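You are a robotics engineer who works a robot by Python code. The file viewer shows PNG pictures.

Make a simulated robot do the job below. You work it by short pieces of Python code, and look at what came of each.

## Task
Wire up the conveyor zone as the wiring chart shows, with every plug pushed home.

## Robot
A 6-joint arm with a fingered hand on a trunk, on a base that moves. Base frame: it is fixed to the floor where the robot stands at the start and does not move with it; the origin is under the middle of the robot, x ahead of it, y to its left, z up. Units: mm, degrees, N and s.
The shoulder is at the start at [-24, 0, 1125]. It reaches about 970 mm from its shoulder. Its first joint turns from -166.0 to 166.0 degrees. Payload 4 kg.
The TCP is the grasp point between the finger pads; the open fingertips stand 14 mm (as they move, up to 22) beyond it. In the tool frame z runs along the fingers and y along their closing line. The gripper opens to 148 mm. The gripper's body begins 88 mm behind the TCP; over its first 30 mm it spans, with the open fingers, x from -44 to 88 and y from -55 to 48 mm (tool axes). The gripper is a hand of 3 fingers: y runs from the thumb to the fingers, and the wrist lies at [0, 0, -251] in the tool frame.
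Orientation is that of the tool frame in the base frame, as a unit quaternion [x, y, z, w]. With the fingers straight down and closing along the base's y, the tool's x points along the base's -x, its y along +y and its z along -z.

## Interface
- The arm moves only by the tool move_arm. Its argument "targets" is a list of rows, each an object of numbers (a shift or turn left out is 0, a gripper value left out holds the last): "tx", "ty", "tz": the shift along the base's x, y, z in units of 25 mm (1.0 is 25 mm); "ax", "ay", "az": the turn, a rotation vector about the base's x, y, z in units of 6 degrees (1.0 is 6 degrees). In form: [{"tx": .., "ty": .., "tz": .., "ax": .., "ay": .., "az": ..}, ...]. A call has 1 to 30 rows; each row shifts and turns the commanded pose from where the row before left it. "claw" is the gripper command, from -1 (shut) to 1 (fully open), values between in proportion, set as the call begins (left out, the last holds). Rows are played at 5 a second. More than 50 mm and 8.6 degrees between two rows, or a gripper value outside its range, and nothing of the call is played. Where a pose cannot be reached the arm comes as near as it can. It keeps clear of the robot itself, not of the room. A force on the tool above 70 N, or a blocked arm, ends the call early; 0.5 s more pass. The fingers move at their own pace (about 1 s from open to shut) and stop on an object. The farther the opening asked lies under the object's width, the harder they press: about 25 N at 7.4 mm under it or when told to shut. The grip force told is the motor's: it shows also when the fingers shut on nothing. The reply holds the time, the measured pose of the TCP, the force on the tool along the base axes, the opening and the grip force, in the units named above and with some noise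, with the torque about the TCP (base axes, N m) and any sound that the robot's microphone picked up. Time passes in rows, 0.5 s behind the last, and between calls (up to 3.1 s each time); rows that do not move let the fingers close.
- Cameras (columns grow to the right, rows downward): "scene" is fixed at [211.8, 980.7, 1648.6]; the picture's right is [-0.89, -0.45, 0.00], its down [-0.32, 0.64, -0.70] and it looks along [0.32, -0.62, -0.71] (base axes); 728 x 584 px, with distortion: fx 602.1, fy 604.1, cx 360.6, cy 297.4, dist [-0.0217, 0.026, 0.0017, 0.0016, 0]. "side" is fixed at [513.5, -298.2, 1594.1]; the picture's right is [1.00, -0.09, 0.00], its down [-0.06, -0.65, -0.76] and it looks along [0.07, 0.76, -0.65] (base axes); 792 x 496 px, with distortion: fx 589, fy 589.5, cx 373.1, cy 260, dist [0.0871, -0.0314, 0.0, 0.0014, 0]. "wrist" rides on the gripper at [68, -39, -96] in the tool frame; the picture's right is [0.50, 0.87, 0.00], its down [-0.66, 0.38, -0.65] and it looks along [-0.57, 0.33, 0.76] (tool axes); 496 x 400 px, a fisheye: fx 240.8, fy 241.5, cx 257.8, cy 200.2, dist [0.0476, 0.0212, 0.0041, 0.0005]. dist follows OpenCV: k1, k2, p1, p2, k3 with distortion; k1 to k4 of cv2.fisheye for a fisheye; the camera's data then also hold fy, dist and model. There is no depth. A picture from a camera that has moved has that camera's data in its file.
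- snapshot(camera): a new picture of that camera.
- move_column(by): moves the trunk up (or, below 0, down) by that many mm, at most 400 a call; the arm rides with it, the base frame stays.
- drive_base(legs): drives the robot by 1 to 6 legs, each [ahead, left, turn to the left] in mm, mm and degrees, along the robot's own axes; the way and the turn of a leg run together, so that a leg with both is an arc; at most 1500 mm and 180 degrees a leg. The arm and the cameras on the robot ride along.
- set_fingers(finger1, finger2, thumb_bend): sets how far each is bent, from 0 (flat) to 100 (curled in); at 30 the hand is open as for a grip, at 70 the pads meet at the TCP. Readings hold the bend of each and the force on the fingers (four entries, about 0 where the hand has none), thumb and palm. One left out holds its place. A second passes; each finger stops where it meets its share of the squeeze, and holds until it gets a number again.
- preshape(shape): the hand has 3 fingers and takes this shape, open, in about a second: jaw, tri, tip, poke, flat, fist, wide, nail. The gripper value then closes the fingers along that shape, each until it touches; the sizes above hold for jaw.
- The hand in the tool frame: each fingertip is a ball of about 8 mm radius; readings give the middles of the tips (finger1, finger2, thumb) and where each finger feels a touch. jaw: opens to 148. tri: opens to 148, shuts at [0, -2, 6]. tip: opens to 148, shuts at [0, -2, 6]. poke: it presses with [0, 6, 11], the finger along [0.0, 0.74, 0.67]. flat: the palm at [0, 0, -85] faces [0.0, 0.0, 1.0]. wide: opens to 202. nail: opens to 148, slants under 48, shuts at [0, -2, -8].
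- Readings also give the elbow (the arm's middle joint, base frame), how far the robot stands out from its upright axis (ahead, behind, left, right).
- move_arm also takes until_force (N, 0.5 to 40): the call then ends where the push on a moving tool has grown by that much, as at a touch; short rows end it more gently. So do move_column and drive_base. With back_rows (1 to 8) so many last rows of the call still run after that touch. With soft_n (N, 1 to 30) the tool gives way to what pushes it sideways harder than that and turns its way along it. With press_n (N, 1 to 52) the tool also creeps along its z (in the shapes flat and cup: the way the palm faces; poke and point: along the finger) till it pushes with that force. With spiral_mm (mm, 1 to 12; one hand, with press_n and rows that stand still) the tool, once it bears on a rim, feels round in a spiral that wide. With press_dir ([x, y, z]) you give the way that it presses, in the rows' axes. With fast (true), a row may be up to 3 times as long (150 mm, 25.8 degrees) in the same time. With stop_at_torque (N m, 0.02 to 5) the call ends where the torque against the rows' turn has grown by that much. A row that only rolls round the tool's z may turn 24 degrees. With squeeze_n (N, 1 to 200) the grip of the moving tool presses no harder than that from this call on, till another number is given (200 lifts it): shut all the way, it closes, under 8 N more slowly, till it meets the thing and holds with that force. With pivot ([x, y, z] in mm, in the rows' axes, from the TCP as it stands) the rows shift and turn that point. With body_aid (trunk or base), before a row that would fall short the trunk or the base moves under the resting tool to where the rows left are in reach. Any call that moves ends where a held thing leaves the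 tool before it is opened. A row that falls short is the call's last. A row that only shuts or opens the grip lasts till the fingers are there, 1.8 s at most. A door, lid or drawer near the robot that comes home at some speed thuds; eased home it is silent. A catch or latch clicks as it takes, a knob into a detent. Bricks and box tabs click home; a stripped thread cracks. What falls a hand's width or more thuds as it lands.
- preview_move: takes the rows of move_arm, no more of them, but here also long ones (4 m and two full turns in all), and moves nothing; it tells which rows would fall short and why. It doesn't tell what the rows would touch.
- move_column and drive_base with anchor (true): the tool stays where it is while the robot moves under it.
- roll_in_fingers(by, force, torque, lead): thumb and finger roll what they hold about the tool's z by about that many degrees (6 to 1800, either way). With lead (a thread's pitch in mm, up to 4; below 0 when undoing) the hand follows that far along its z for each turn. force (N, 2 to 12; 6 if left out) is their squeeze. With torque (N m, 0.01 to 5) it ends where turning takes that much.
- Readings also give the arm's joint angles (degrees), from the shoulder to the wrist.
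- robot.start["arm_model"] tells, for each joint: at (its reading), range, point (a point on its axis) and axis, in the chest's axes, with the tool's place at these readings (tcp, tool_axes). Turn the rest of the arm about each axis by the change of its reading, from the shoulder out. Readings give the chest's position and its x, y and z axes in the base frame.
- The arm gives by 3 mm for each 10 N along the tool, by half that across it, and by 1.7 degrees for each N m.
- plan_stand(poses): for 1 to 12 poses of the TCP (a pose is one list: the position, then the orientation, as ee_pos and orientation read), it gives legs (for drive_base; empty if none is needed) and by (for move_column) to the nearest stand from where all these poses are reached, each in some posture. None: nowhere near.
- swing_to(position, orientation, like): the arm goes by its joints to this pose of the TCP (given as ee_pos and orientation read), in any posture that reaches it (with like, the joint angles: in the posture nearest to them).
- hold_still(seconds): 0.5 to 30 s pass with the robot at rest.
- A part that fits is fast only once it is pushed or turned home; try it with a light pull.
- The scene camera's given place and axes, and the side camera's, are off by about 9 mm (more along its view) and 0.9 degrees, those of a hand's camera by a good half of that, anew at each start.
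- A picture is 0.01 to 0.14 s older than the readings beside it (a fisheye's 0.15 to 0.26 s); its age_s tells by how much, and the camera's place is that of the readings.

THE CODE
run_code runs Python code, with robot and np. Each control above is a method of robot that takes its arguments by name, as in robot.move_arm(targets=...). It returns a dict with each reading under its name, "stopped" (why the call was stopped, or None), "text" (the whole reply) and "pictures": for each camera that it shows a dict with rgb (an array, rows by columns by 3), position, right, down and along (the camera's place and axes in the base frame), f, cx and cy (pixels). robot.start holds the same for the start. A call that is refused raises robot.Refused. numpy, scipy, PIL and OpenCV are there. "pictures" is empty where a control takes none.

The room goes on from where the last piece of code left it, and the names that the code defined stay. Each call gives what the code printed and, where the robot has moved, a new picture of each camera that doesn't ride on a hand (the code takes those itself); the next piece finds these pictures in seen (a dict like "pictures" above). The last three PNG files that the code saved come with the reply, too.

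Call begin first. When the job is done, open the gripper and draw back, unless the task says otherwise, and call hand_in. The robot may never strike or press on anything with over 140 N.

Request:
begin()

```text
The code runs in /workdir/runs/start0.
time_s: 0.0
ee_pos: [340.8, 58.5, 1128.2]
orientation: [0.0, 1.0, -0.001, 0.0]
contact_force: [1.0, 0.2, -0.2]
torque: [-0.03, 0.02, -0.02]
gripper_width: 147.8
gripper_force: 0.1
shape: jaw
bend: [30.0, 30.0, 30.0]
finger forces: [0.0, 0.0, 0.1, 0.0, 0.0, 0.0]
fingertips: [[71.3, 40.7, 5.3], [-70.9, 41.0, 6.4], [0.5, -81.9, 6.6]]
joint angles: [-10.0, -6.7, 0.0, 115.6, -1.5, 63.6, -79.4]
elbow: [20.4, -3.2, 1498.9]
trunk travel left (down, up): [-275.0, 42.0]
robot x, y, heading: [-1.9, -0.6, 0.1]
stands out: [423.0, 278.0, 338.0, 260.0]
chest position: [-54.3, -0.2, 1128.4]
chest axes: [[0.9912, 0.0, -0.1322], [0.0, 1.0, 0.0], [0.1322, 0.0, 0.9912]]
at 0 s; pictures: scene, side
```

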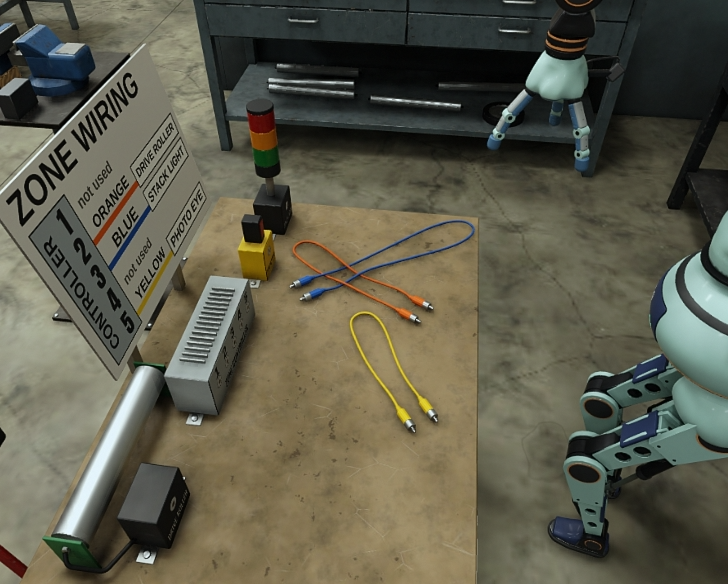

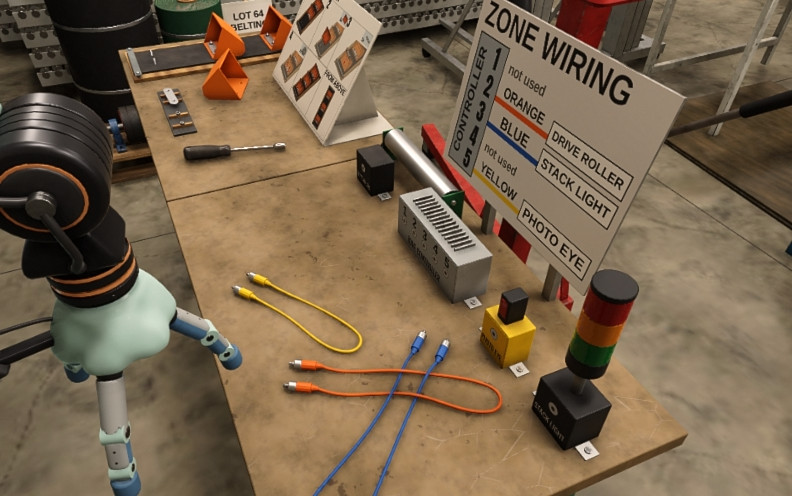

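```python
import numpy as np, cv2
from PIL import Image
print(robot.start.keys())
for k,v in robot.start.items():
    if k not in ('pictures',): print(k, v)
for c,p in robot.start['pictures'].items():
    print(c, {k:v for k,v in p.items() if k!='rgb'})
    im=Image.fromarray(p['rgb']); im.resize((im.width*2,im.height*2),Image.LANCZOS).save(c+'2.png')
r=robot.snapshot(camera='wrist')
print(r.keys())
p=r['pictures']['wrist']; print({k:v for k,v in p.items() if k!='rgb'})
im=Image.fromarray(p['rgb']); im.resize((im.width*2,im.height*2),Image.LANCZOS).save('w.png')
```

```text
dict_keys(['stopped', 'text', 'time_s', 'ee_pos', 'orientation', 'contact_force', 'torque', 'gripper_width', 'gripper_force', 'shape', 'bend', 'finger forces', 'fingertips', 'joint angles', 'elbow', 'trunk travel left (down, up)', 'robot x, y, heading', 'stands out', 'chest position', 'chest axes', 'pictures', 'arm_model'])
stopped None
text time_s: 0.0
ee_pos: [340.8, 58.5, 1128.2]
orientation: [0.0, 1.0, -0.001, 0.0]
contact_force: [1.0, 0.2, -0.2]
torque: [-0.03, 0.02, -0.02]
gripper_width: 147.8
gripper_force: 0.1
shape: jaw
bend: [30.0, 30.0, 30.0]
finger forces: [0.0, 0.0, 0.1, 0.0, 0.0, 0.0]
fingertips: [[71.3, 40.7, 5.3], [-70.9, 41.0, 6.4], [0.5, -81.9, 6.6]]
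joint angles: [-10.0, -6.7, 0.0, 115.6, -1.5, 63.6, -79.4]
elbow: [20.4, -3.2, 1498.9]
trunk travel left (down, up): [-275.0, 42.0]
robot x, y, heading: [-1.9, -0.6, 0.1]
stands out: [423.0, 278.0, 338.0, 260.0]
chest position: [-54.3, -0.2, 1128.4]
chest axes: [[0.9912, 0.0, -0.1322], [0.0, 1.0, 0.0], [0.1322, 0.0, 0.9912]]
time_s 0.0
ee_pos [340.8, 58.5, 1128.2]
orientation [0.0, 1.0, -0.001, 0.0]
contact_force [1.0, 0.2, -0.2]
torque [-0.03, 0.02, -0.02]
gripper_width 147.8
gripper_force 0.1
shape jaw
bend [30.0, 30.0, 30.0]
finger forces [0.0, 0.0, 0.1, 0.0, 0.0, 0.0]
fingertips [[71.3, 40.7, 5.3], [-70.9, 41.0, 6.4], [0.5, -81.9, 6.6]]
joint angles [-10.0, -6.7, 0.0, 115.6, -1.5, 63.6, -79.4]
elbow [20.4, -3.2, 1498.9]
trunk travel left (down, up) [-275.0, 42.0]
robot x, y, heading [-1.9, -0.6, 0.1]
stands out [423.0, 278.0, 338.0, 260.0]
chest position [-54.3, -0.2, 1128.4]
chest axes [[0.9912, 0.0, -0.1322], [0.0, 1.0, 0.0], [0.1322, 0.0, 0.9912]]
arm_model {'at': [-10.04, -6.68, 0.0, 115.65, -1.48, 63.55, -79.39], 'range': [[-164.0, 164.0], [-84.0, 118.0], [0.0, 0.0], [2.0, 147.0], [-164.0, 164.0], [-115.0, 115.0], [-172.0, 172.0]], 'point': [[30.0, 0.0, -167.5], [30.0, 0.0, 0.0], [17.1, -2.3, 111.6], [24.3, -1.0, 376.3], [139.4, 19.4, 376.3], [358.3, 58.1, 299.9], [367.6, 58.1, 230.5]], 'axis': [[0.0, 0.0, -1.0], [-0.1743, 0.9847, 0.0], [0.0, 0.0, 0.0], [-0.1743, 0.9847, 0.0], [0.9312, 0.1649, -0.325], [-0.1825, 0.9829, -0.0244], [0.1324, -0.0001, -0.9912]], 'slides': [False, False, False, False, False, False, False], 'tcp': [391.5, 58.1, 51.5], 'tool_axes': [[-0.9912, 0.0, -0.1324], [0.0, 1.0, -0.0001], [0.1324, -0.0001, -0.9912]]}
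scene {'position': array([ 211.8,  980.7, 1648.6]), 'right': array([-0.8928, -0.4504,  0.    ]), 'down': array([-0.3218,  0.6379, -0.6996]), 'along': array([ 0.3151, -0.6247, -0.7145]), 'f': 602.1, 'cx': 360.6, 'cy': 297.4, 'fy': 604.1, 'dist': array([-0.0217,  0.026 ,  0.0017,  0.0016,  0.    ]), 'model': 'radial', 'age_s': 0.033}
wrist {'position': array([ 273.2,   18.9, 1225.3]), 'right': array([-4.987e-01,  8.667e-01,  8.000e-04]), 'down': array([0.6558, 0.3768, 0.6542]), 'along': array([ 0.5668,  0.3269, -0.7563]), 'f': 240.8, 'cx': 257.8, 'cy': 200.2, 'fy': 241.5, 'dist': array([0.0476, 0.0212, 0.0041, 0.0005]), 'model': 'fisheye', 'age_s': 0.177}
side {'position': array([ 513.5, -298.2, 1594.1]), 'right': array([ 0.9956, -0.0932,  0.    ]), 'down': array([-0.0606, -0.6479, -0.7593]), 'along': array([ 0.0708,  0.756 , -0.6507]), 'f': 589.0, 'cx': 373.1, 'cy': 260.0, 'fy': 589.5, 'dist': array([ 0.0871, -0.0314,  0.    ,  0.0014,  0.    ]), 'model': 'radial', 'age_s': 0.034}
dict_keys(['stopped', 'text', 'taken', 'pictures'])
{'position': array([ 273.2,   18.9, 1225.3]), 'right': array([-4.987e-01,  8.667e-01,  8.000e-04]), 'down': array([0.6558, 0.3768, 0.6542]), 'along': array([ 0.5668,  0.3269, -0.7563]), 'f': 240.8, 'cx': 257.8, 'cy': 200.2, 'fy': 241.5, 'dist': array([0.0476, 0.0212, 0.0041, 0.0005]), 'model': 'fisheye', 'age_s': 0.177}
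at 0 s; pictures: wrist2.png, side2.png, w.png
```

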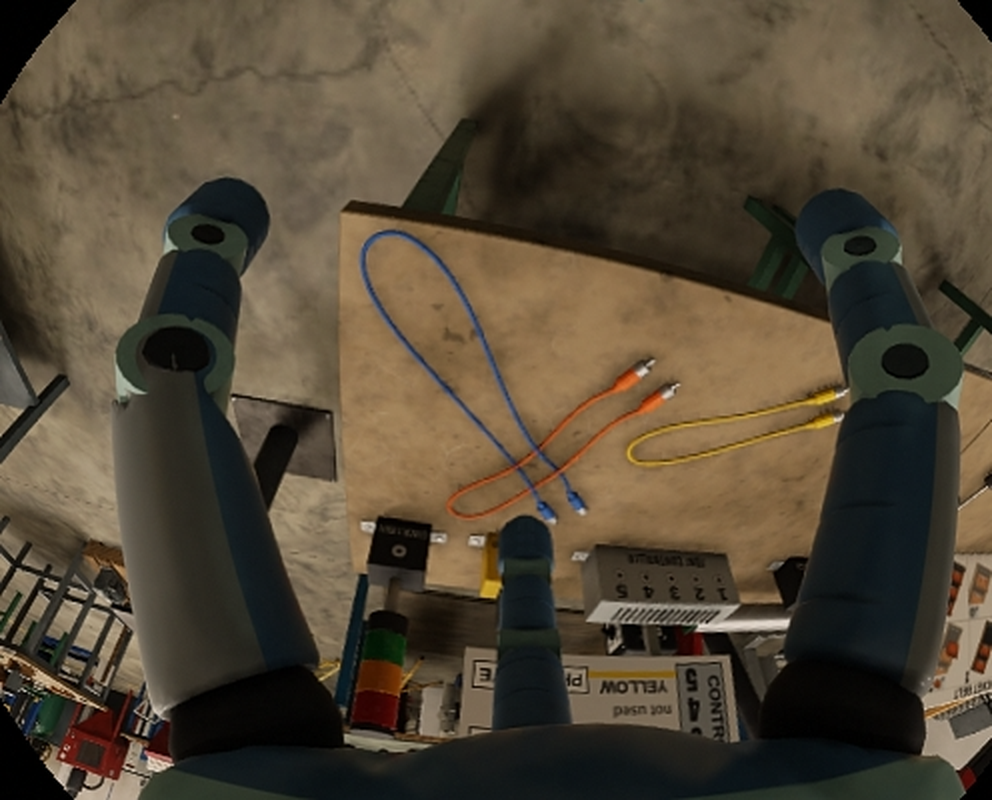

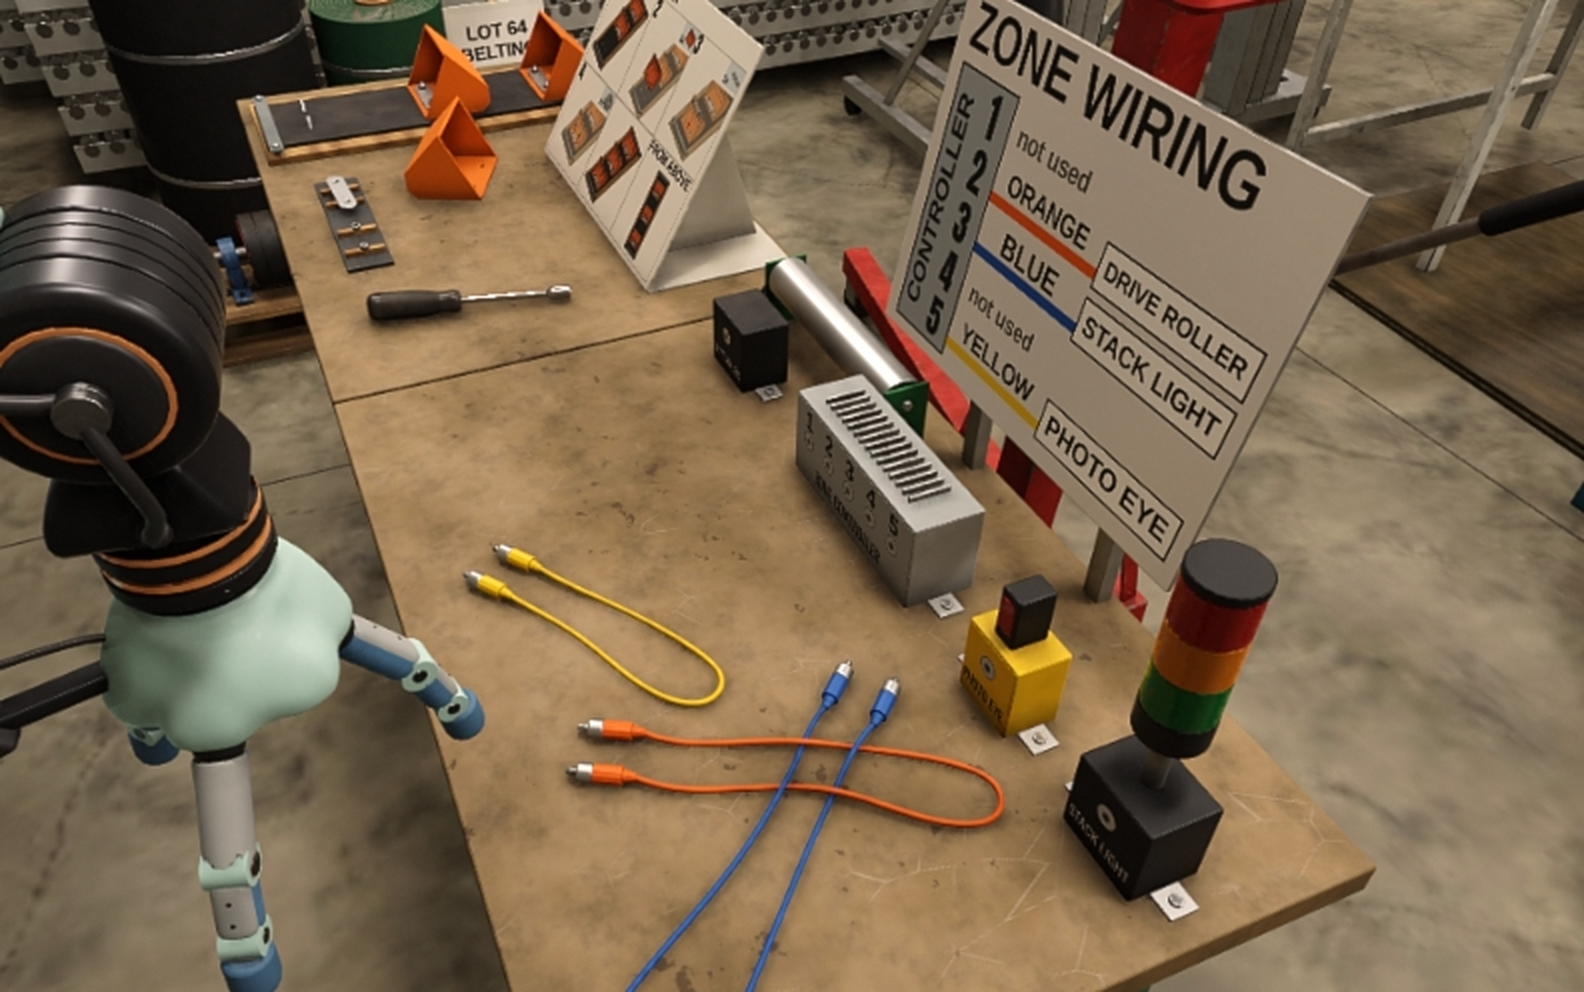

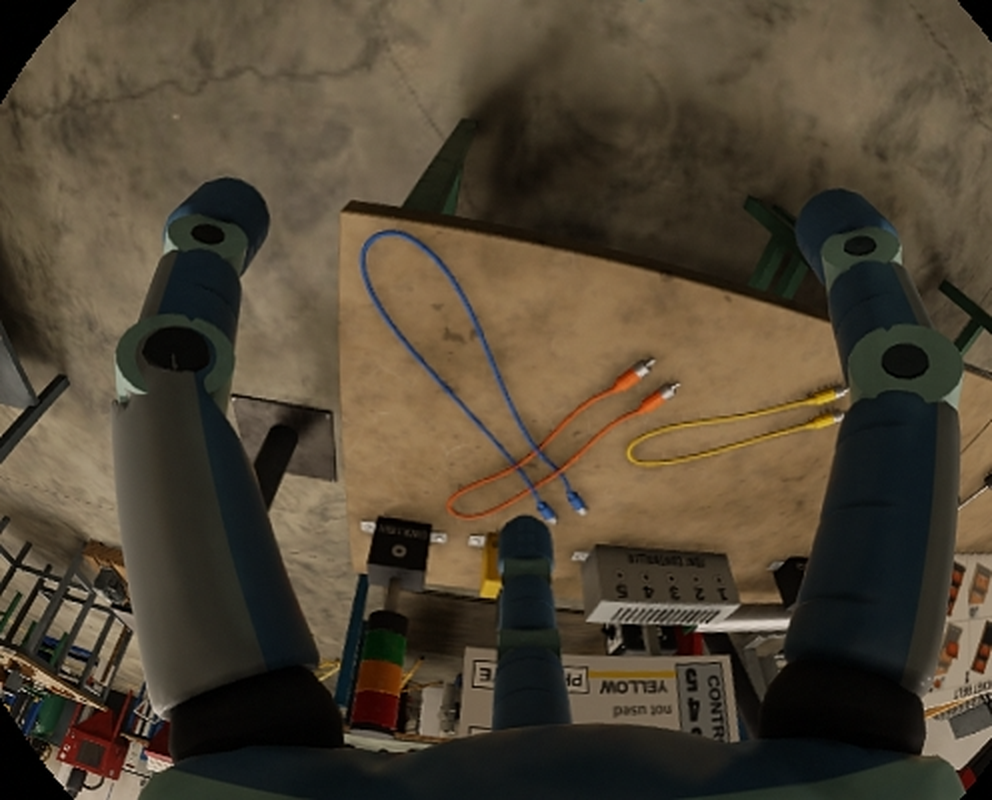

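```python
from scipy.spatial.transform import Rotation as Rot
from PIL import ImageDraw
np.set_printoptions(precision=2,suppress=True,linewidth=150)
def K(p): return np.array([[p['f'],0,p['cx']],[0,p.get('fy',p['f']),p['cy']],[0,0,1.]])
def Rc(p): return np.array([p['right'],p['down'],p['along']]).T
def ray(p,uv):
    uv=np.array(uv,float).reshape(-1,1,2)
    if p['model']=='fisheye': n=cv2.fisheye.undistortPoints(uv,K(p),np.array(p['dist'],float))
    else: n=cv2.undistortPoints(uv,K(p),np.array(p['dist'],float))
    n=n.reshape(-1,2); d=np.c_[n,np.ones(len(n))]@Rc(p).T
    d/=np.linalg.norm(d,axis=1)[:,None]
    return d[0] if len(d)==1 else d
def proj(p,X):
    X=np.array(X,float).reshape(-1,3); c=(X-p['position'])@Rc(p)
    if p['model']=='fisheye':
        r=np.hypot(c[:,0],c[:,1]); th=np.arctan2(r,c[:,2]); k=p['dist']
        td=th*(1+k[0]*th**2+k[1]*th**4+k[2]*th**6+k[3]*th**8)
        uv=np.c_[p['f']*td*c[:,0]/np.maximum(r,1e-9)+p['cx'],p['fy']*td*c[:,1]/np.maximum(r,1e-9)+p['cy']]
    else:
        uv=cv2.projectPoints(c,np.zeros(3),np.zeros(3),K(p),np.array(p['dist'],float))[0].reshape(-1,2)
    return uv[0] if len(uv)==1 else uv
def tri(obs):
    A=np.zeros((3,3));b=np.zeros(3)
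    for p,uv in obs:
        d=ray(p,uv);M=np.eye(3)-np.outer(d,d);A+=M;b+=M@p['position']
    X=np.linalg.solve(A,b)
    return X,[np.round(proj(p,X)-np.array(uv),1) for p,uv in obs]
def onz(p,uv,z):
    d=ray(p,uv); return p['position']+d*(z-p['position'][2])/d[2]
def crop(p,box,s,name,grid=10,marks=None,gamma=1.0):
    rgb=p['rgb']
    if gamma!=1: rgb=(255*(rgb/255.)**gamma).astype(np.uint8)
    im=Image.fromarray(rgb).crop(box); im=im.resize((im.width*s,im.height*s),Image.BICUBIC)
    d=ImageDraw.Draw(im)
    if grid:
        for x in range((box[0]//grid+1)*grid,box[2],grid):
            X=(x-box[0]+.5)*s; d.line([X,0,X,8],fill='white'); d.text((X-8,9),str(x),fill='cyan')
        for y in range((box[1]//grid+1)*grid,box[3],grid):
            Y=(y-box[1]+.5)*s; d.line([0,Y,8,Y],fill='white'); d.text((10,Y-5),str(y),fill='cyan')
    if marks is not None:
        for m in np.array(marks).reshape(-1,2):
            X=(m[0]-box[0]+.5)*s;Y=(m[1]-box[1]+.5)*s
            d.line([X-5,Y,X+5,Y],fill='lime');d.line([X,Y-5,X,Y+5],fill='lime')
    if name: im.save(name)
    return im
S0=robot.start['pictures']
sc,sd,w0=S0['scene'],S0['side'],S0['wrist']
crop(sc,(160,180,490,450),4,'a.png',20)
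crop(sd,(220,170,640,470),3,'b.png',20)
pts={'o1tip':((432,309),(289,364)),'o2tip':((421,323),(283,385)),'y1':((415,432),(246,273)),'y2':((437,422),(232,287)),'b1':((300,301),(425,330)),'b2':((289,288),(447,338)),'corner':((219,198),(687,435))}
for k,(a,b) in pts.items(): print(k,tri([(sc,a),(sd,b)]))
```

```text
o1tip (array([432.01, 287.97, 889.97]), [array([-4.8, -1.2]), array([-5.5,  1.6])])
o2tip (array([433.59, 287.26, 847.22]), [array([3.6, 0.8]), array([ 4.1, -1.3])])
y1 (array([357.12, 518.06, 878.69]), [array([-0.9, -0.2]), array([-0.7,  0.2])])
y2 (array([334.82, 485.92, 876.1 ]), [array([-0.7, -0.2]), array([-0.6,  0.1])])
b1 (array([655.67, 355.74, 868.95]), [array([-2.9, -1.4]), array([-3.2,  1.6])])
b2 (array([689.79, 335.95, 868.62]), [array([-2.2, -1.1]), array([-2.5,  1.3])])
corner (array([993.52, 144.71, 848.75]), [array([-2.3, -1.8]), array([-4. ,  2.3])])
at 0 s; pictures: a.png, b.png
```

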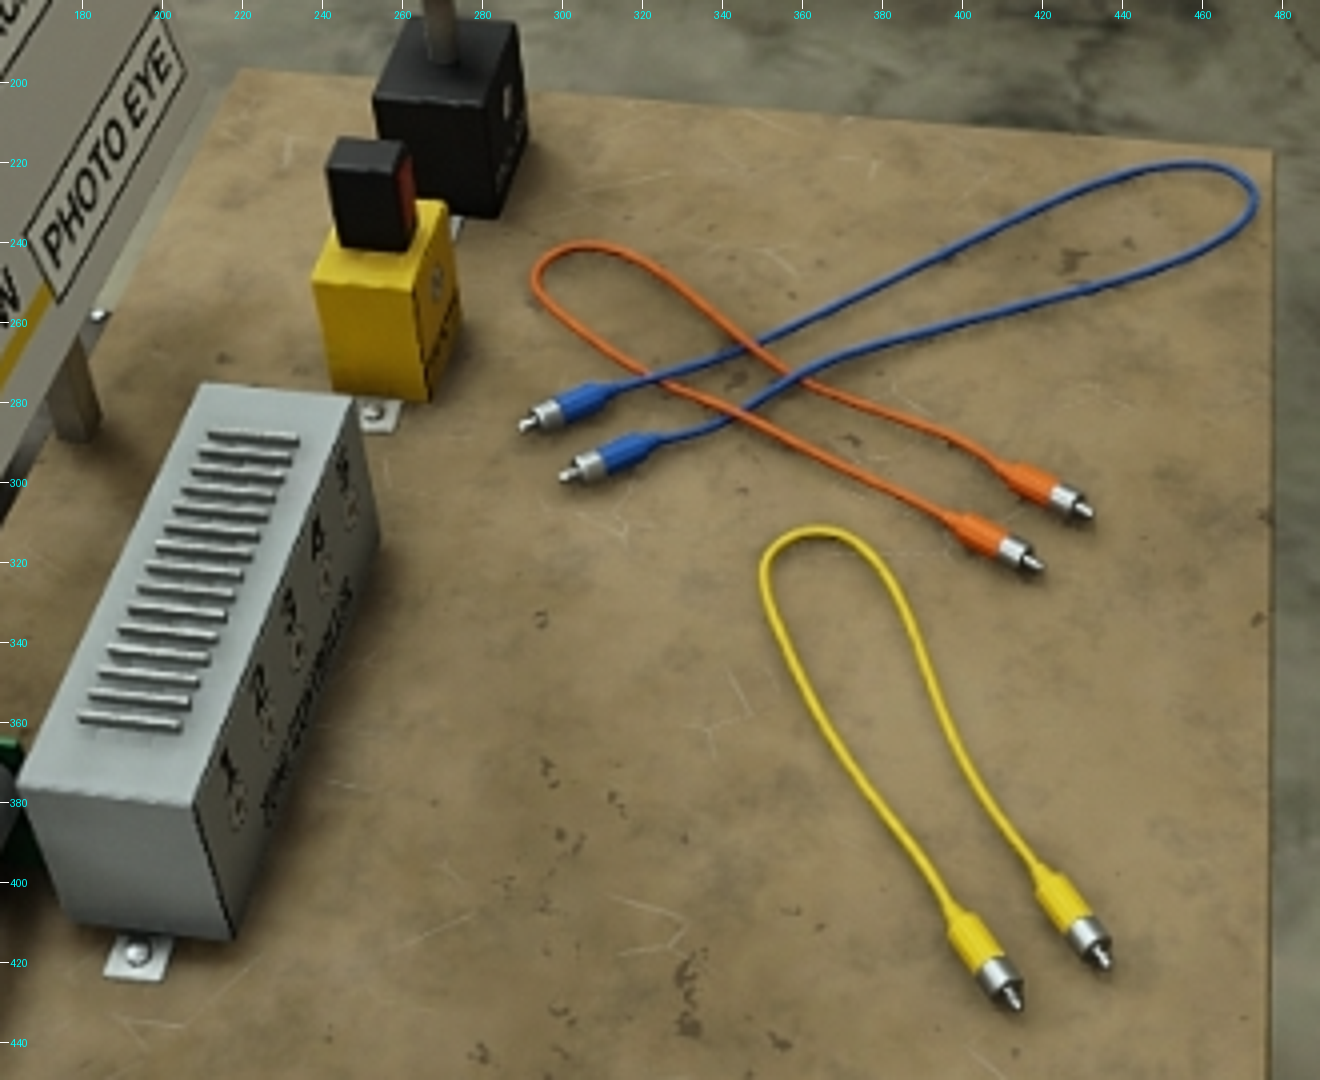

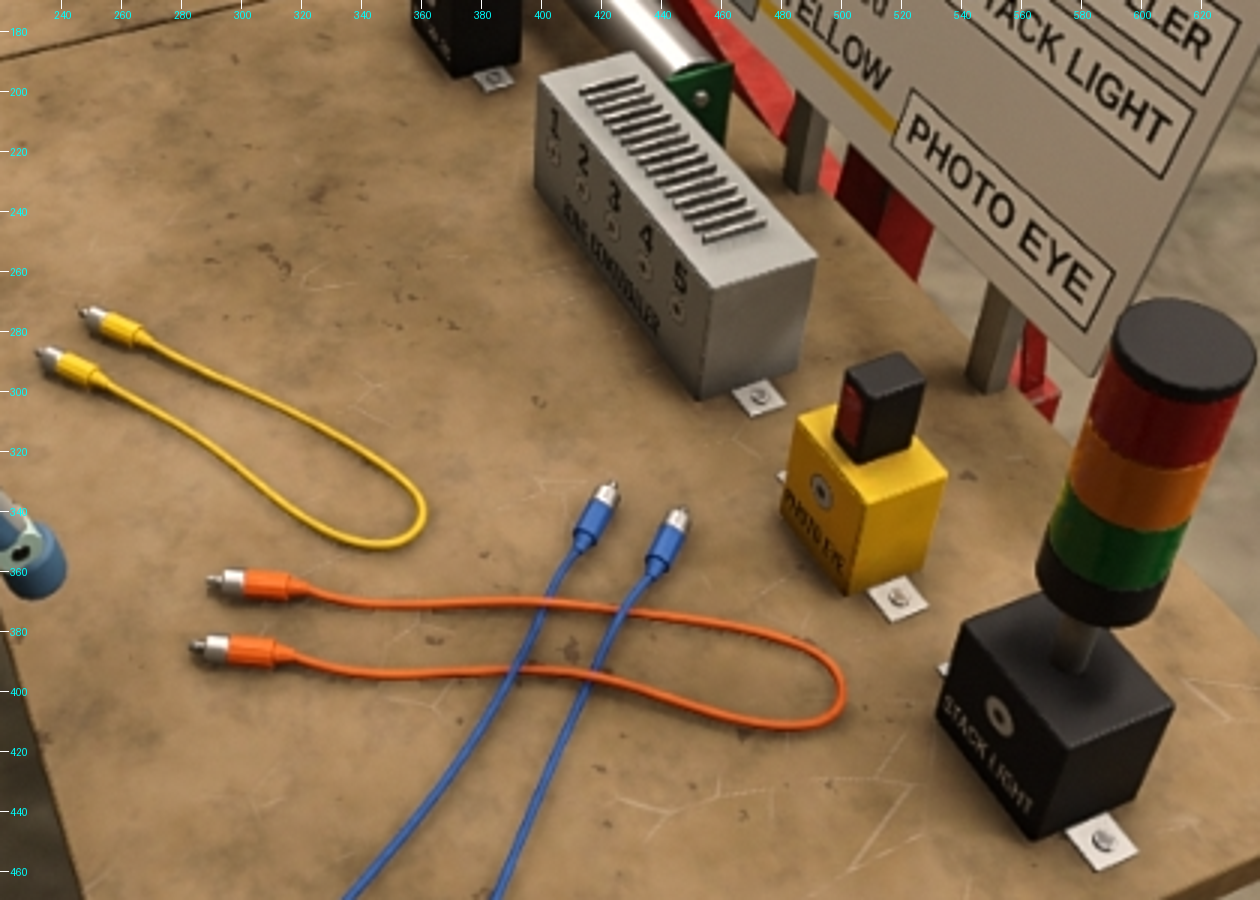

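```python
pts={'o_far_tip':((433,308.7),(282.5,385.3)),'o_near_tip':((420.5,322),(288,363.3)),'y1':((414.5,431.5),(245.7,273.5)),'y2':((436.5,421),(231,286.5)),'b1':((299,299),(424.5,329.5)),'b2':((289,287),(447.5,338)),'corner':((219,197),(687.5,435)),
'c_top_f1':((207.5,380.5),(399,194.5)),'c_top_f5':((247.5,278.5),(455.5,265)),'c_top_b5':((210,275),(491.5,255)),'c_top_b1':((163.5,376.5),(429.5,187)),'c_bot_f1':((217.5,414),(397.5,232.5)),'c_bot_f5':((254.5,314.5),(452,303)),
's1':((218.5,383),(404,221.5)),'s2':((226,362.5),(413.5,233)),'s3':((233.5,343.5),(423,245.5)),'s4':((240.5,325),(434,258.5)),'s5':((247.5,307.5),(445,272.5)),'pe':((268.5,249.5),(493,333)),'sl':((286,205.5),(552.5,408)),'dr':((172.5,504.5),(363.3,168))}
P={}
for k,(a,b) in pts.items():
    P[k],e=tri([(sc,a),(sd,b)]); print(k,P[k],e)
crop(sc,(20,350,260,584),5,'a.png',20,gamma=.7)
crop(sd,(330,110,520,320),6,'b.png',20,gamma=.7)
```

```text
o_far_tip [428.49 266.98 869.85] [array([-0.4, -0.1]), array([-0.4,  0.1])]
o_near_tip [435.86 307.39 871.09] [array([-0.5, -0.1]), array([-0.6,  0.2])]
y1 [357.38 517.29 878.41] [array([-0.3, -0.1]), array([-0.3,  0. ])]
y2 [334.63 485.59 878.02] [array([ 0.1, -0. ]), array([ 0.1, -0. ])]
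b1 [656.12 354.95 872.11] [array([-2., -1.]), array([-2.2,  1.1])]
b2 [690.33 334.78 869.9 ] [array([-2.2, -1.1]), array([-2.5,  1.3])]
corner [993.46 143.76 850.58] [array([-2.1, -1.6]), array([-3.8,  2.2])]
c_top_f1 [643.37 621.08 958.38] [array([-4. , -2.1]), array([-2.9,  1.7])]
c_top_f5 [712.68 417.55 953.35] [array([-2.5, -1.5]), array([-2.5,  1.5])]
c_top_b5 [776.83 437.34 952.06] [array([-3., -2.]), array([-3.,  2.])]
c_top_b1 [705.52 642.75 956.58] [array([-3.9, -2.3]), array([-2.8,  1.9])]
c_bot_f1 [644.02 619.43 869.76] [array([-2.8, -1.4]), array([-2.1,  1.2])]
c_bot_f5 [713.4  417.38 865.03] [array([-3. , -1.6]), array([-3. ,  1.7])]
s1 [651.65 594.63 914.51] [array([-3.3, -1.7]), array([-2.5,  1.4])]
s2 [664.52 557.5  914.56] [array([-3.2, -1.7]), array([-2.6,  1.5])]
s3 [676.64 520.23 913.9 ] [array([-3. , -1.6]), array([-2.6,  1.5])]
s4 [689.92 482.27 913.71] [array([-3.1, -1.7]), array([-2.8,  1.6])]
s5 [702.34 443.97 913.46] [array([-3.1, -1.7]), array([-3. ,  1.7])]
pe [751.36 301.55 911.9 ] [array([-2.2, -1.3]), array([-2.7,  1.5])]
sl [798.99 164.82 905.72] [array([-2.2, -1.4]), array([-3.4,  1.9])]
dr [587.77 780.12 921.94] [array([-4.6, -2.2]), array([-2.6,  1.5])]
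at 0 s; pictures: a.png, b.png
```

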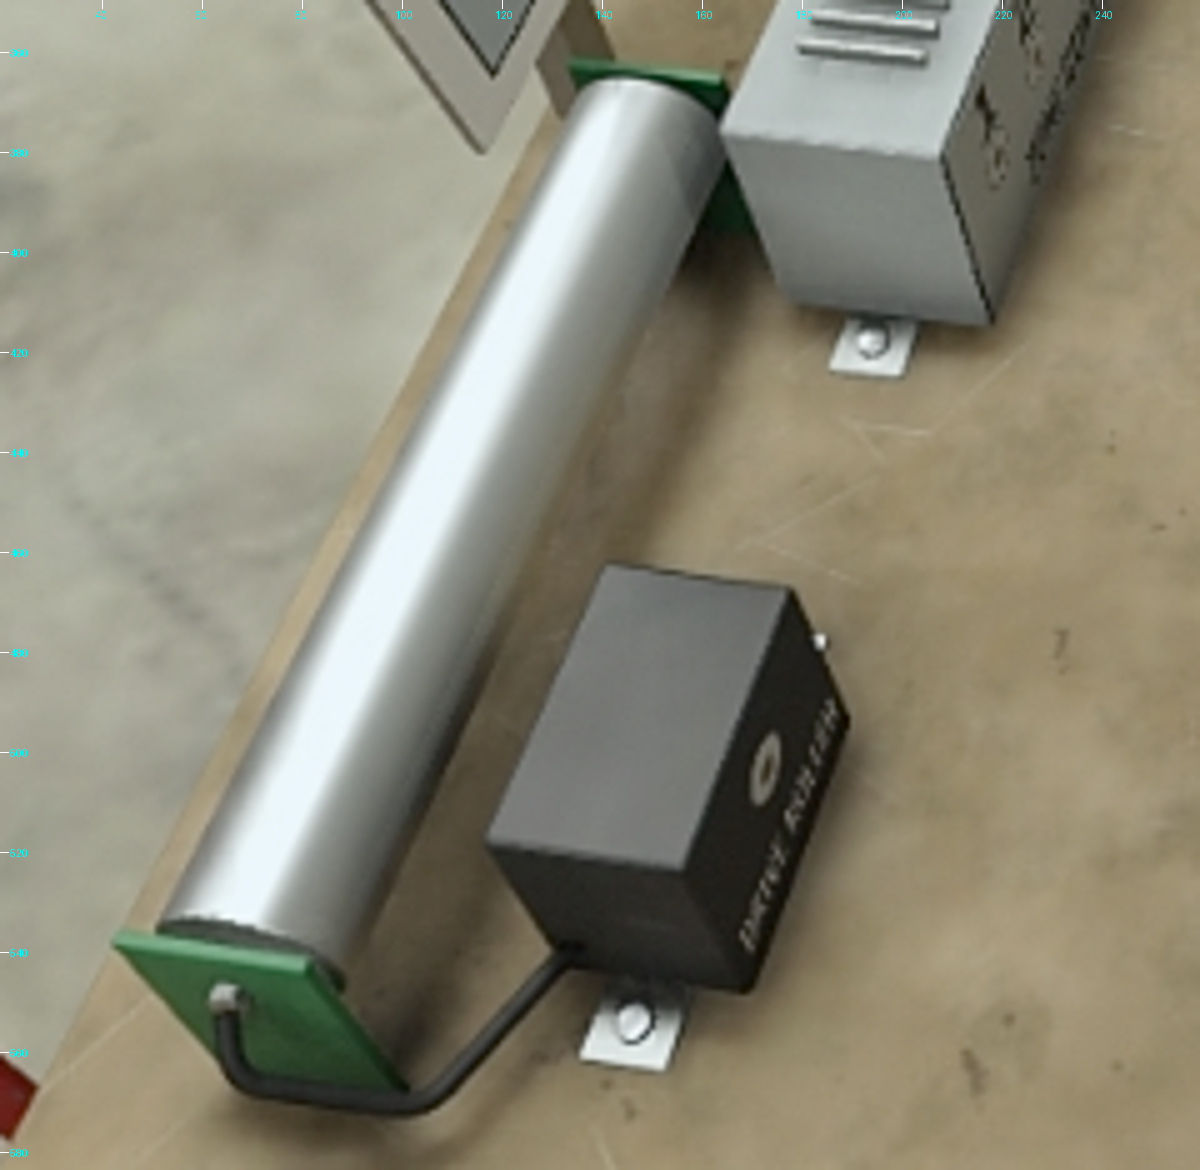

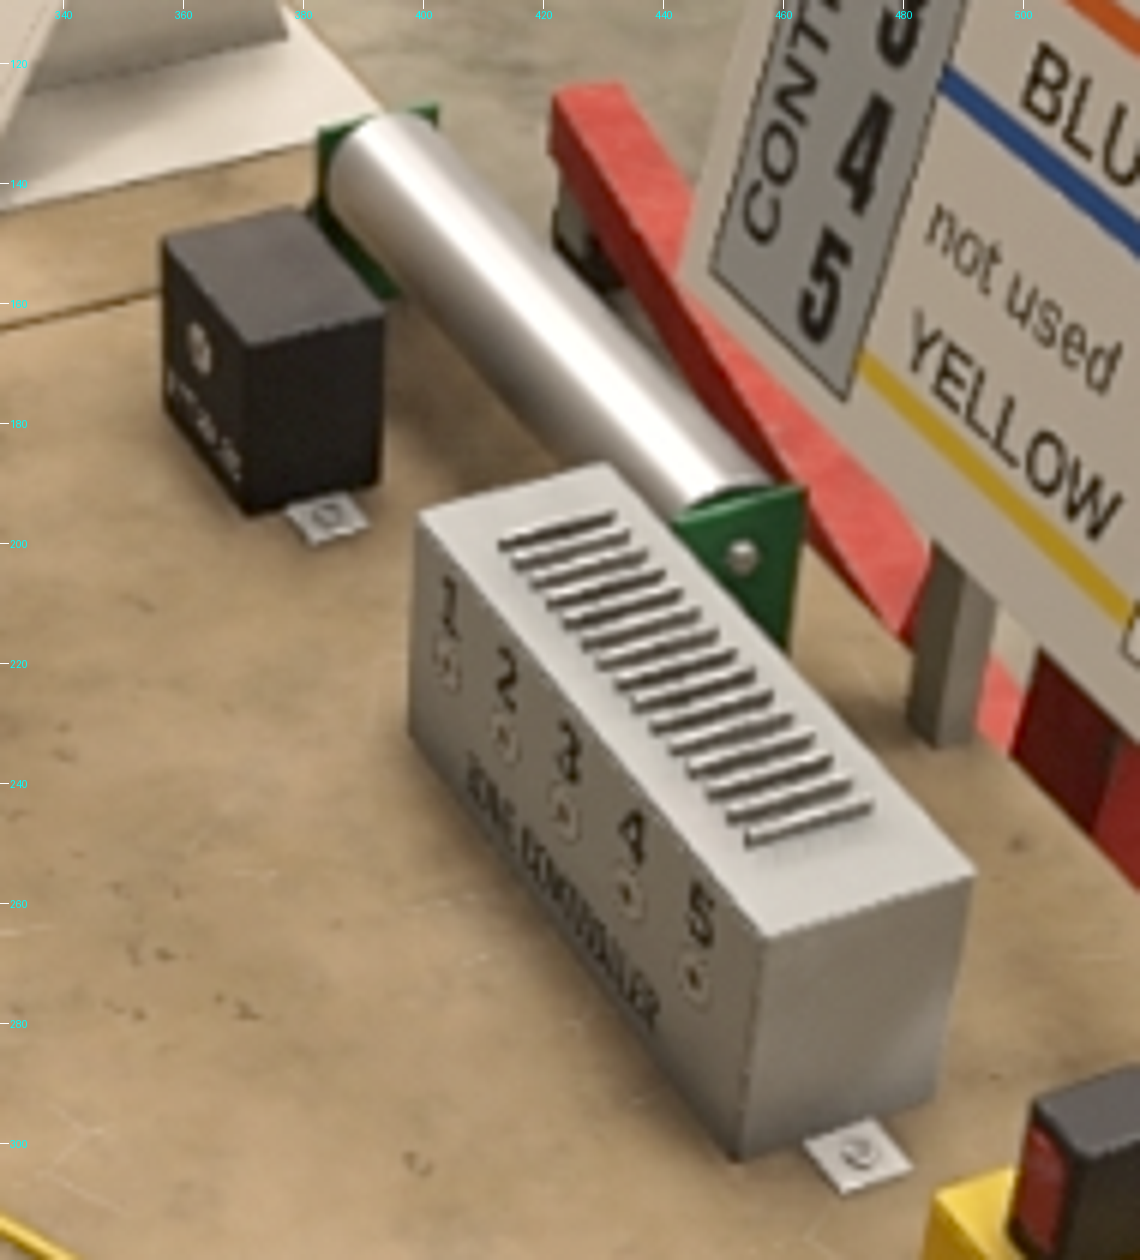

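```python
ims=[]
for shp in ['jaw','tip','nail']:
    r=robot.preshape(shape=shp)
    for c in [0.3,-0.3,-0.55,-0.75,-1]:
        r=robot.move_arm(targets=[{'claw':c},{},{},{},{}])
        print(shp,c,r['gripper_width'],r['gripper_force'],r['bend'],r['fingertips'])
        if c==-0.75:
            a=robot.snapshot(camera='side')['pictures']['side'];b=robot.snapshot(camera='scene')['pictures']['scene'];w=robot.snapshot(camera='wrist')['pictures']['wrist']
            im=Image.new('RGB',(400+400+496,440))
            im.paste(crop(a,(40,260,240,480),2,None,0),(0,0)); im.paste(crop(b,(490,40,623,186),3,None,0),(400,0)); im.paste(Image.fromarray(w['rgb']),(800,0))
            im.save(shp+'.png')
print(r['text']); print(r['pictures'].keys())
```

```text
Traceback (most recent call last):
  File "code4", line 6, in <module>
    r=robot.move_arm(targets=[{'claw':c},{},{},{},{}])
Refused: a row must be an object with the names that the interface gives
at 1 s; pictures: scene, side
```

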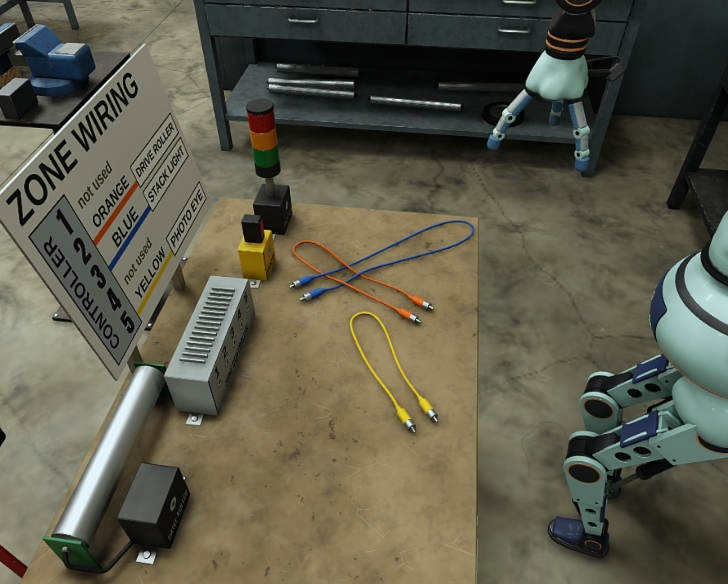

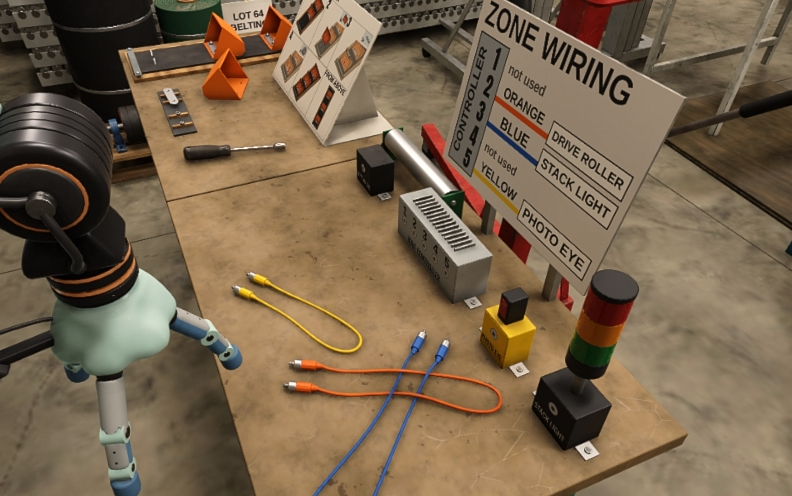

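```python
Z={'tx':0}
for shp in ['jaw','tip','nail']:
    r=robot.preshape(shape=shp)
    for c in [0.3,-0.3,-0.55,-0.75,-1]:
        r=robot.move_arm(targets=[Z]*4,claw=c)
        print(shp,c,r['gripper_width'],r['gripper_force'],r['bend'],r['fingertips'])
        if c==-0.75:
            a=robot.snapshot(camera='side')['pictures']['side'];b=robot.snapshot(camera='scene')['pictures']['scene'];w=robot.snapshot(camera='wrist')['pictures']['wrist']
            im=Image.new('RGB',(400+400+496,440))
            im.paste(crop(a,(40,260,240,480),2,None,0),(0,0)); im.paste(crop(b,(490,40,623,186),3,None,0),(400,0)); im.paste(Image.fromarray(w['rgb']),(800,0))
            im.save(shp+'.png')
print(r['text']); print(r['pictures'].keys())
```

```text
jaw 0.3 95.2 0.1 [44.0, 44.0, 45.0] [[47.7, 27.5, 5.2], [-48.5, 28.2, 5.9], [0.0, -56.7, 6.3]]
jaw -0.3 50.9 0.1 [56.0, 56.0, 56.0] [[28.5, 16.9, 5.8], [-29.0, 17.0, 5.4], [0.0, -34.0, 5.8]]
jaw -0.55 32.9 0.1 [61.0, 61.0, 61.0] [[21.6, 12.0, 6.1], [-20.7, 12.2, 6.2], [0.6, -24.9, 6.1]]
jaw -0.75 18.7 0.1 [65.0, 65.0, 65.0] [[14.6, 7.4, 5.5], [-15.2, 8.4, 5.4], [0.0, -17.6, 5.3]]
jaw -1 0.2 25.2 [71.0, 71.0, 70.0] [[4.3, 4.3, 6.1], [-4.8, 4.3, 6.2], [-0.6, -5.0, 5.7]]
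tip 0.3 94.7 0.0 [44.0, 44.0, 45.0] [[47.9, 27.8, 6.2], [-47.8, 28.3, 5.7], [-0.5, -56.1, 5.4]]
tip -0.3 52.1 0.0 [56.0, 56.0, 56.0] [[30.1, 17.5, 6.7], [-29.9, 17.4, 5.9], [0.0, -34.2, 6.1]]
tip -0.55 34.7 0.1 [62.0, 62.0, 60.0] [[20.6, 11.9, 5.1], [-20.9, 11.8, 5.1], [0.4, -25.1, 4.5]]
tip -0.75 17.3 0.2 [65.0, 65.0, 65.0] [[13.8, 7.9, 5.8], [-15.1, 9.0, 5.6], [0.0, -17.0, 5.8]]
tip -1 0.0 24.9 [70.0, 70.0, 70.0] [[5.1, 3.5, 6.3], [-4.4, 3.1, 7.9], [-0.1, -5.0, 6.4]]
nail 0.3 93.9 0.1 [44.0, 45.0, 45.0] [[47.9, 27.5, 5.7], [-48.1, 27.9, 6.0], [-0.1, -56.8, 6.1]]
nail -0.3 50.6 0.1 [59.0, 59.0, 48.0] [[29.3, 17.1, -5.8], [-28.3, 16.2, -5.7], [0.4, -34.2, -5.2]]
nail -0.55 33.0 0.0 [66.0, 66.0, 54.0] [[21.4, 12.1, -8.2], [-21.1, 11.9, -8.8], [-0.2, -25.3, -8.0]]
nail -0.75 17.1 0.1 [71.0, 71.0, 58.0] [[14.4, 8.8, -7.6], [-14.2, 8.1, -8.2], [-0.5, -17.4, -7.7]]
nail -1 0.0 24.8 [75.0, 75.0, 83.0] [[5.6, 4.4, -7.7], [-6.0, 4.0, -8.2], [-0.3, -4.6, -8.9]]
time_s: 30.4
ee_pos: [340.8, 58.5, 1128.2]
orientation: [0.0, 1.0, -0.001, 0.0]
contact_force: [0.4, -0.2, 0.4]
mean force: [-0.23, -0.35, 0.03]
torque: [0.02, 0.0, -0.02]
gripper_width: 0.0
gripper_force: 24.8
shape: nail
bend: [75.0, 75.0, 83.0]
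finger forces: [0.1, 0.1, 0.0, 0.0, 0.0, 0.0]
fingertips: [[5.6, 4.4, -7.7], [-6.0, 4.0, -8.2], [-0.3, -4.6, -8.9]]
joint angles: [-10.0, -6.7, 0.0, 115.6, -1.5, 63.6, -79.4]
elbow: [20.4, -3.2, 1498.9]
joints allow a turn about the tool's z of: [250.0, -90.0]
trunk travel left (down, up): [-275.0, 42.0]
robot x, y, heading: [-1.9, -0.6, 0.1]
stands out: [399.0, 278.0, 338.0, 260.0]
chest position: [-54.3, -0.2, 1128.4]
chest axes: [[0.9912, 0.0, -0.1322], [0.0, 1.0, 0.0], [0.1322, 0.0, 0.9912]]
dict_keys([])
at 30 s; pictures: scene, side, jaw.png, tip.png, nail.png
```

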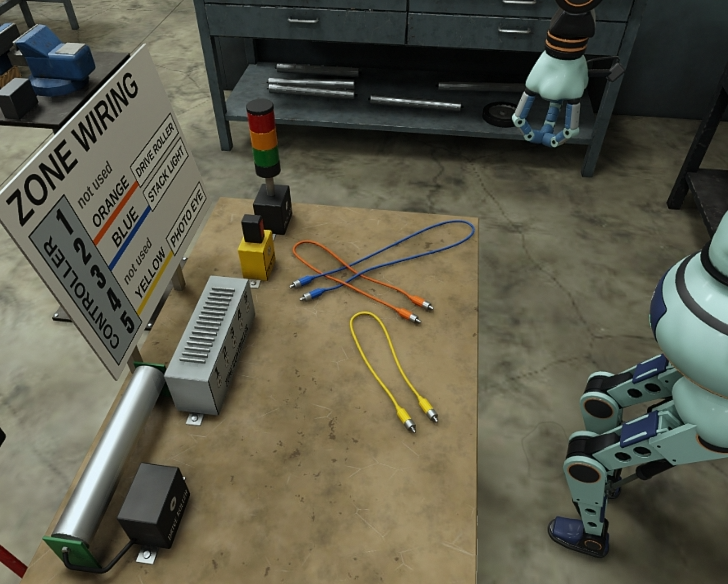

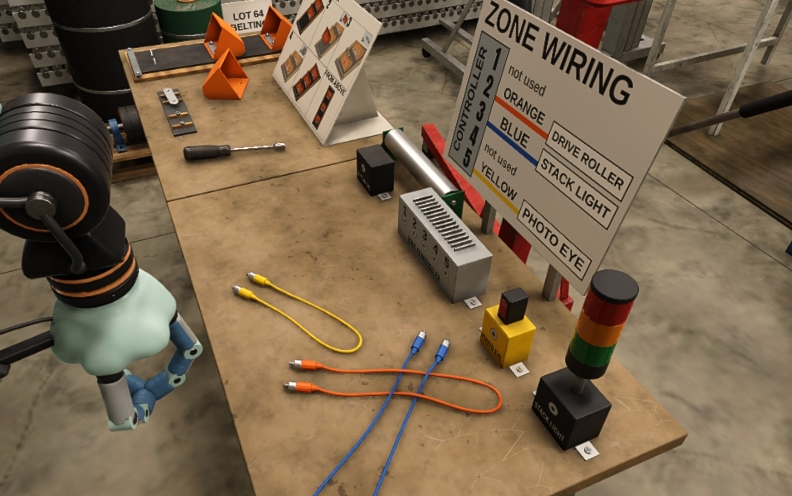

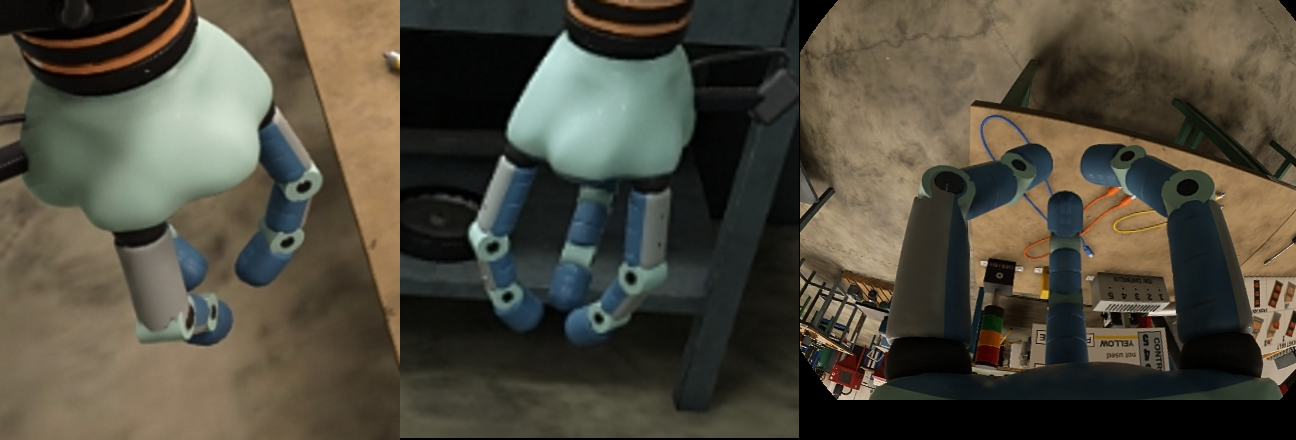

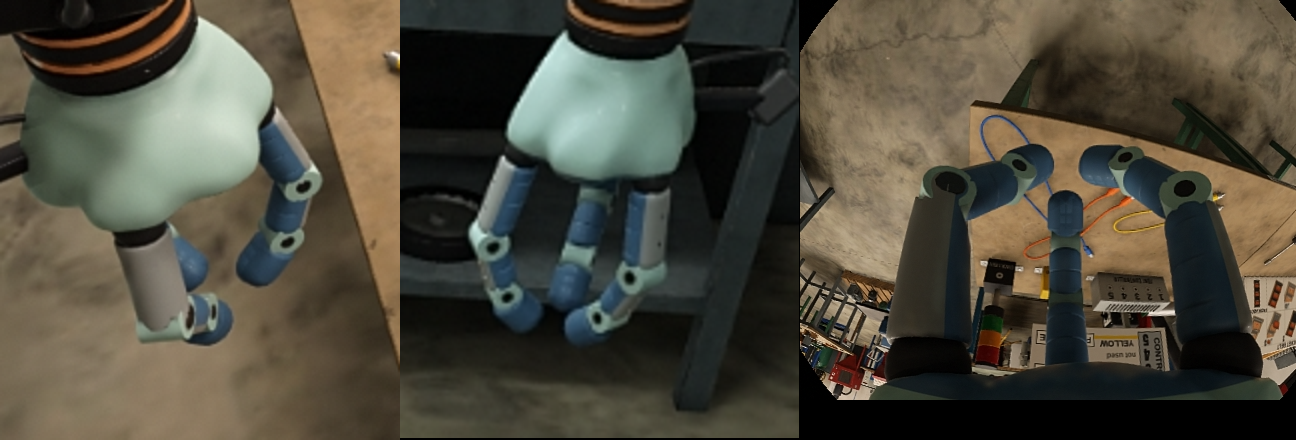

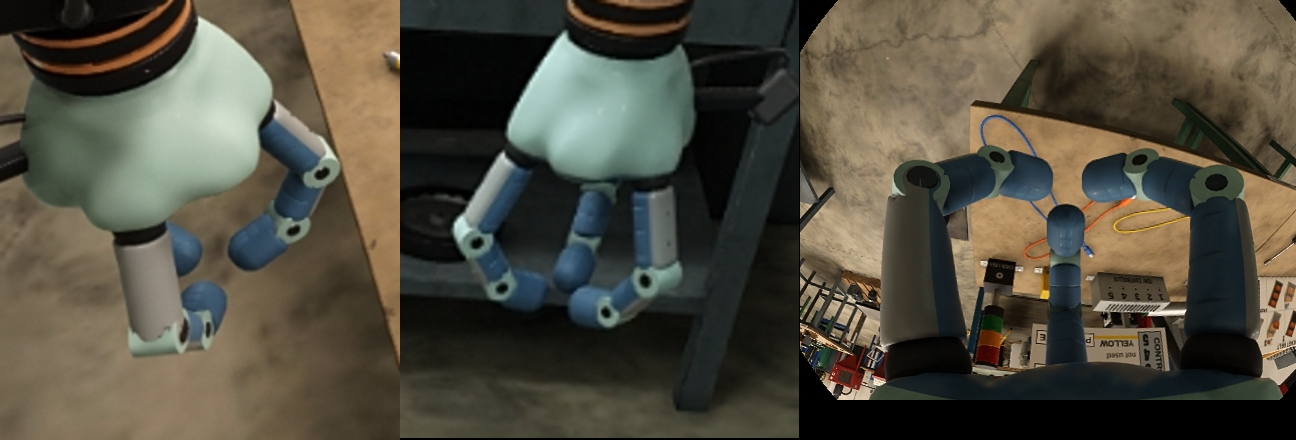

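```python
def snap(c): return robot.snapshot(camera=c)['pictures'][c]
r=robot.preshape(shape='jaw')
r=robot.set_fingers(finger1=63,finger2=63,thumb_bend=30)
tiles=[]
for t in [0,15,30,50,80,100]:
    r=robot.set_fingers(thumb_bend=t)
    r=robot.hold_still(seconds=0.5)
    print(t,r['gripper_width'],r['bend'],r['fingertips'],r['finger forces'])
    a=snap('side');b=snap('scene');w=snap('wrist')
    im=Image.new('RGB',(300,330+300+242))
    im.paste(crop(a,(40,270,240,490),3,None,0).resize((300,330)),(0,0)); im.paste(crop(b,(490,40,640,190),2,None,0),(0,330)); im.paste(Image.fromarray(w['rgb']).resize((300,242)),(0,630))
    tiles.append(im)
im=Image.new('RGB',(1800,872))
for i,t in enumerate(tiles): im.paste(t,(300*i,0))
im.save('a.png')
r=robot.set_fingers(thumb_bend=30)
print(r['text'])
for uv in [(477,217),(476.5,400),(475,583)]: print(onz(sc,uv,865))
print('toe',onz(sc,(548,525),20))
for uv in [(235,60),(228,105),(375,99),(385,140)]: print('leg',onz(w0,uv,10))
```

```text
0 116.9 [63.0, 63.0, 10.0] [[19.3, 10.9, 5.7], [-18.9, 11.2, 6.5], [0.6, -117.2, -18.5]] [0.0, 0.0, 0.0, 0.0, 0.1, 0.0]
15 101.8 [63.0, 63.0, 21.0] [[19.3, 10.9, 5.7], [-18.9, 11.2, 6.5], [0.2, -104.5, -5.1]] [0.1, 0.0, 0.0, 0.0, 0.0, 0.1]
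30 83.8 [63.0, 63.0, 31.0] [[19.3, 10.9, 5.7], [-18.9, 11.2, 6.5], [0.5, -85.4, 5.4]] [0.1, 0.0, 0.1, 0.0, 0.1, 0.0]
50 43.1 [63.0, 63.0, 50.0] [[19.3, 10.9, 5.7], [-18.9, 11.2, 6.5], [0.0, -45.3, 5.8]] [0.0, 0.0, 0.0, 0.0, 0.0, 0.1]
80 8.2 [63.0, 63.0, 86.0] [[19.3, 10.9, 5.7], [-18.9, 11.2, 6.5], [-0.4, 8.5, -6.7]] [0.1, 0.1, 0.0, 0.0, 0.0, 0.0]
100 36.4 [63.0, 63.0, 99.0] [[19.3, 10.9, 5.7], [-18.9, 11.2, 6.5], [-0.1, 28.4, -37.6]] [0.0, 0.0, 0.1, 0.0, 0.0, 0.1]
time_s: 44.1
ee_pos: [340.8, 58.5, 1128.2]
orientation: [0.0, 1.0, -0.001, 0.0]
contact_force: [0.2, -0.6, 0.5]
mean force: [-0.21, 0.06, -0.03]
torque: [0.0, -0.01, 0.01]
gripper_width: 34.2
gripper_force: 0.1
shape: fingers
bend: [63.0, 63.0, 62.0]
finger forces: [0.0, 0.0, 0.0, 0.0, 0.0, 0.1]
fingertips: [[19.3, 10.9, 5.7], [-18.9, 11.2, 6.5], [0.1, -34.8, 11.7]]
joint angles: [-10.0, -6.7, 0.0, 115.6, -1.5, 63.6, -79.4]
elbow: [20.4, -3.2, 1498.9]
trunk travel left (down, up): [-275.0, 42.0]
robot x, y, heading: [-1.9, -0.6, 0.1]
stands out: [399.0, 278.0, 338.0, 260.0]
chest position: [-54.3, -0.2, 1128.4]
chest axes: [[0.9912, 0.0, -0.1322], [0.0, 1.0, 0.0], [0.1322, 0.0, 0.9912]]
[445.55 -24.42 865.  ]
[295.2  413.56 865.  ]
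[206.78 674.58 865.  ]
toe [ 71.75 107.45  20.  ]
leg [476.88  12.3   10.  ]
leg [699.   87.6  10. ]
leg [252.08 731.96  10.  ]
leg [395.86 965.82  10.  ]
at 44 s; pictures: scene, side, a.png
```

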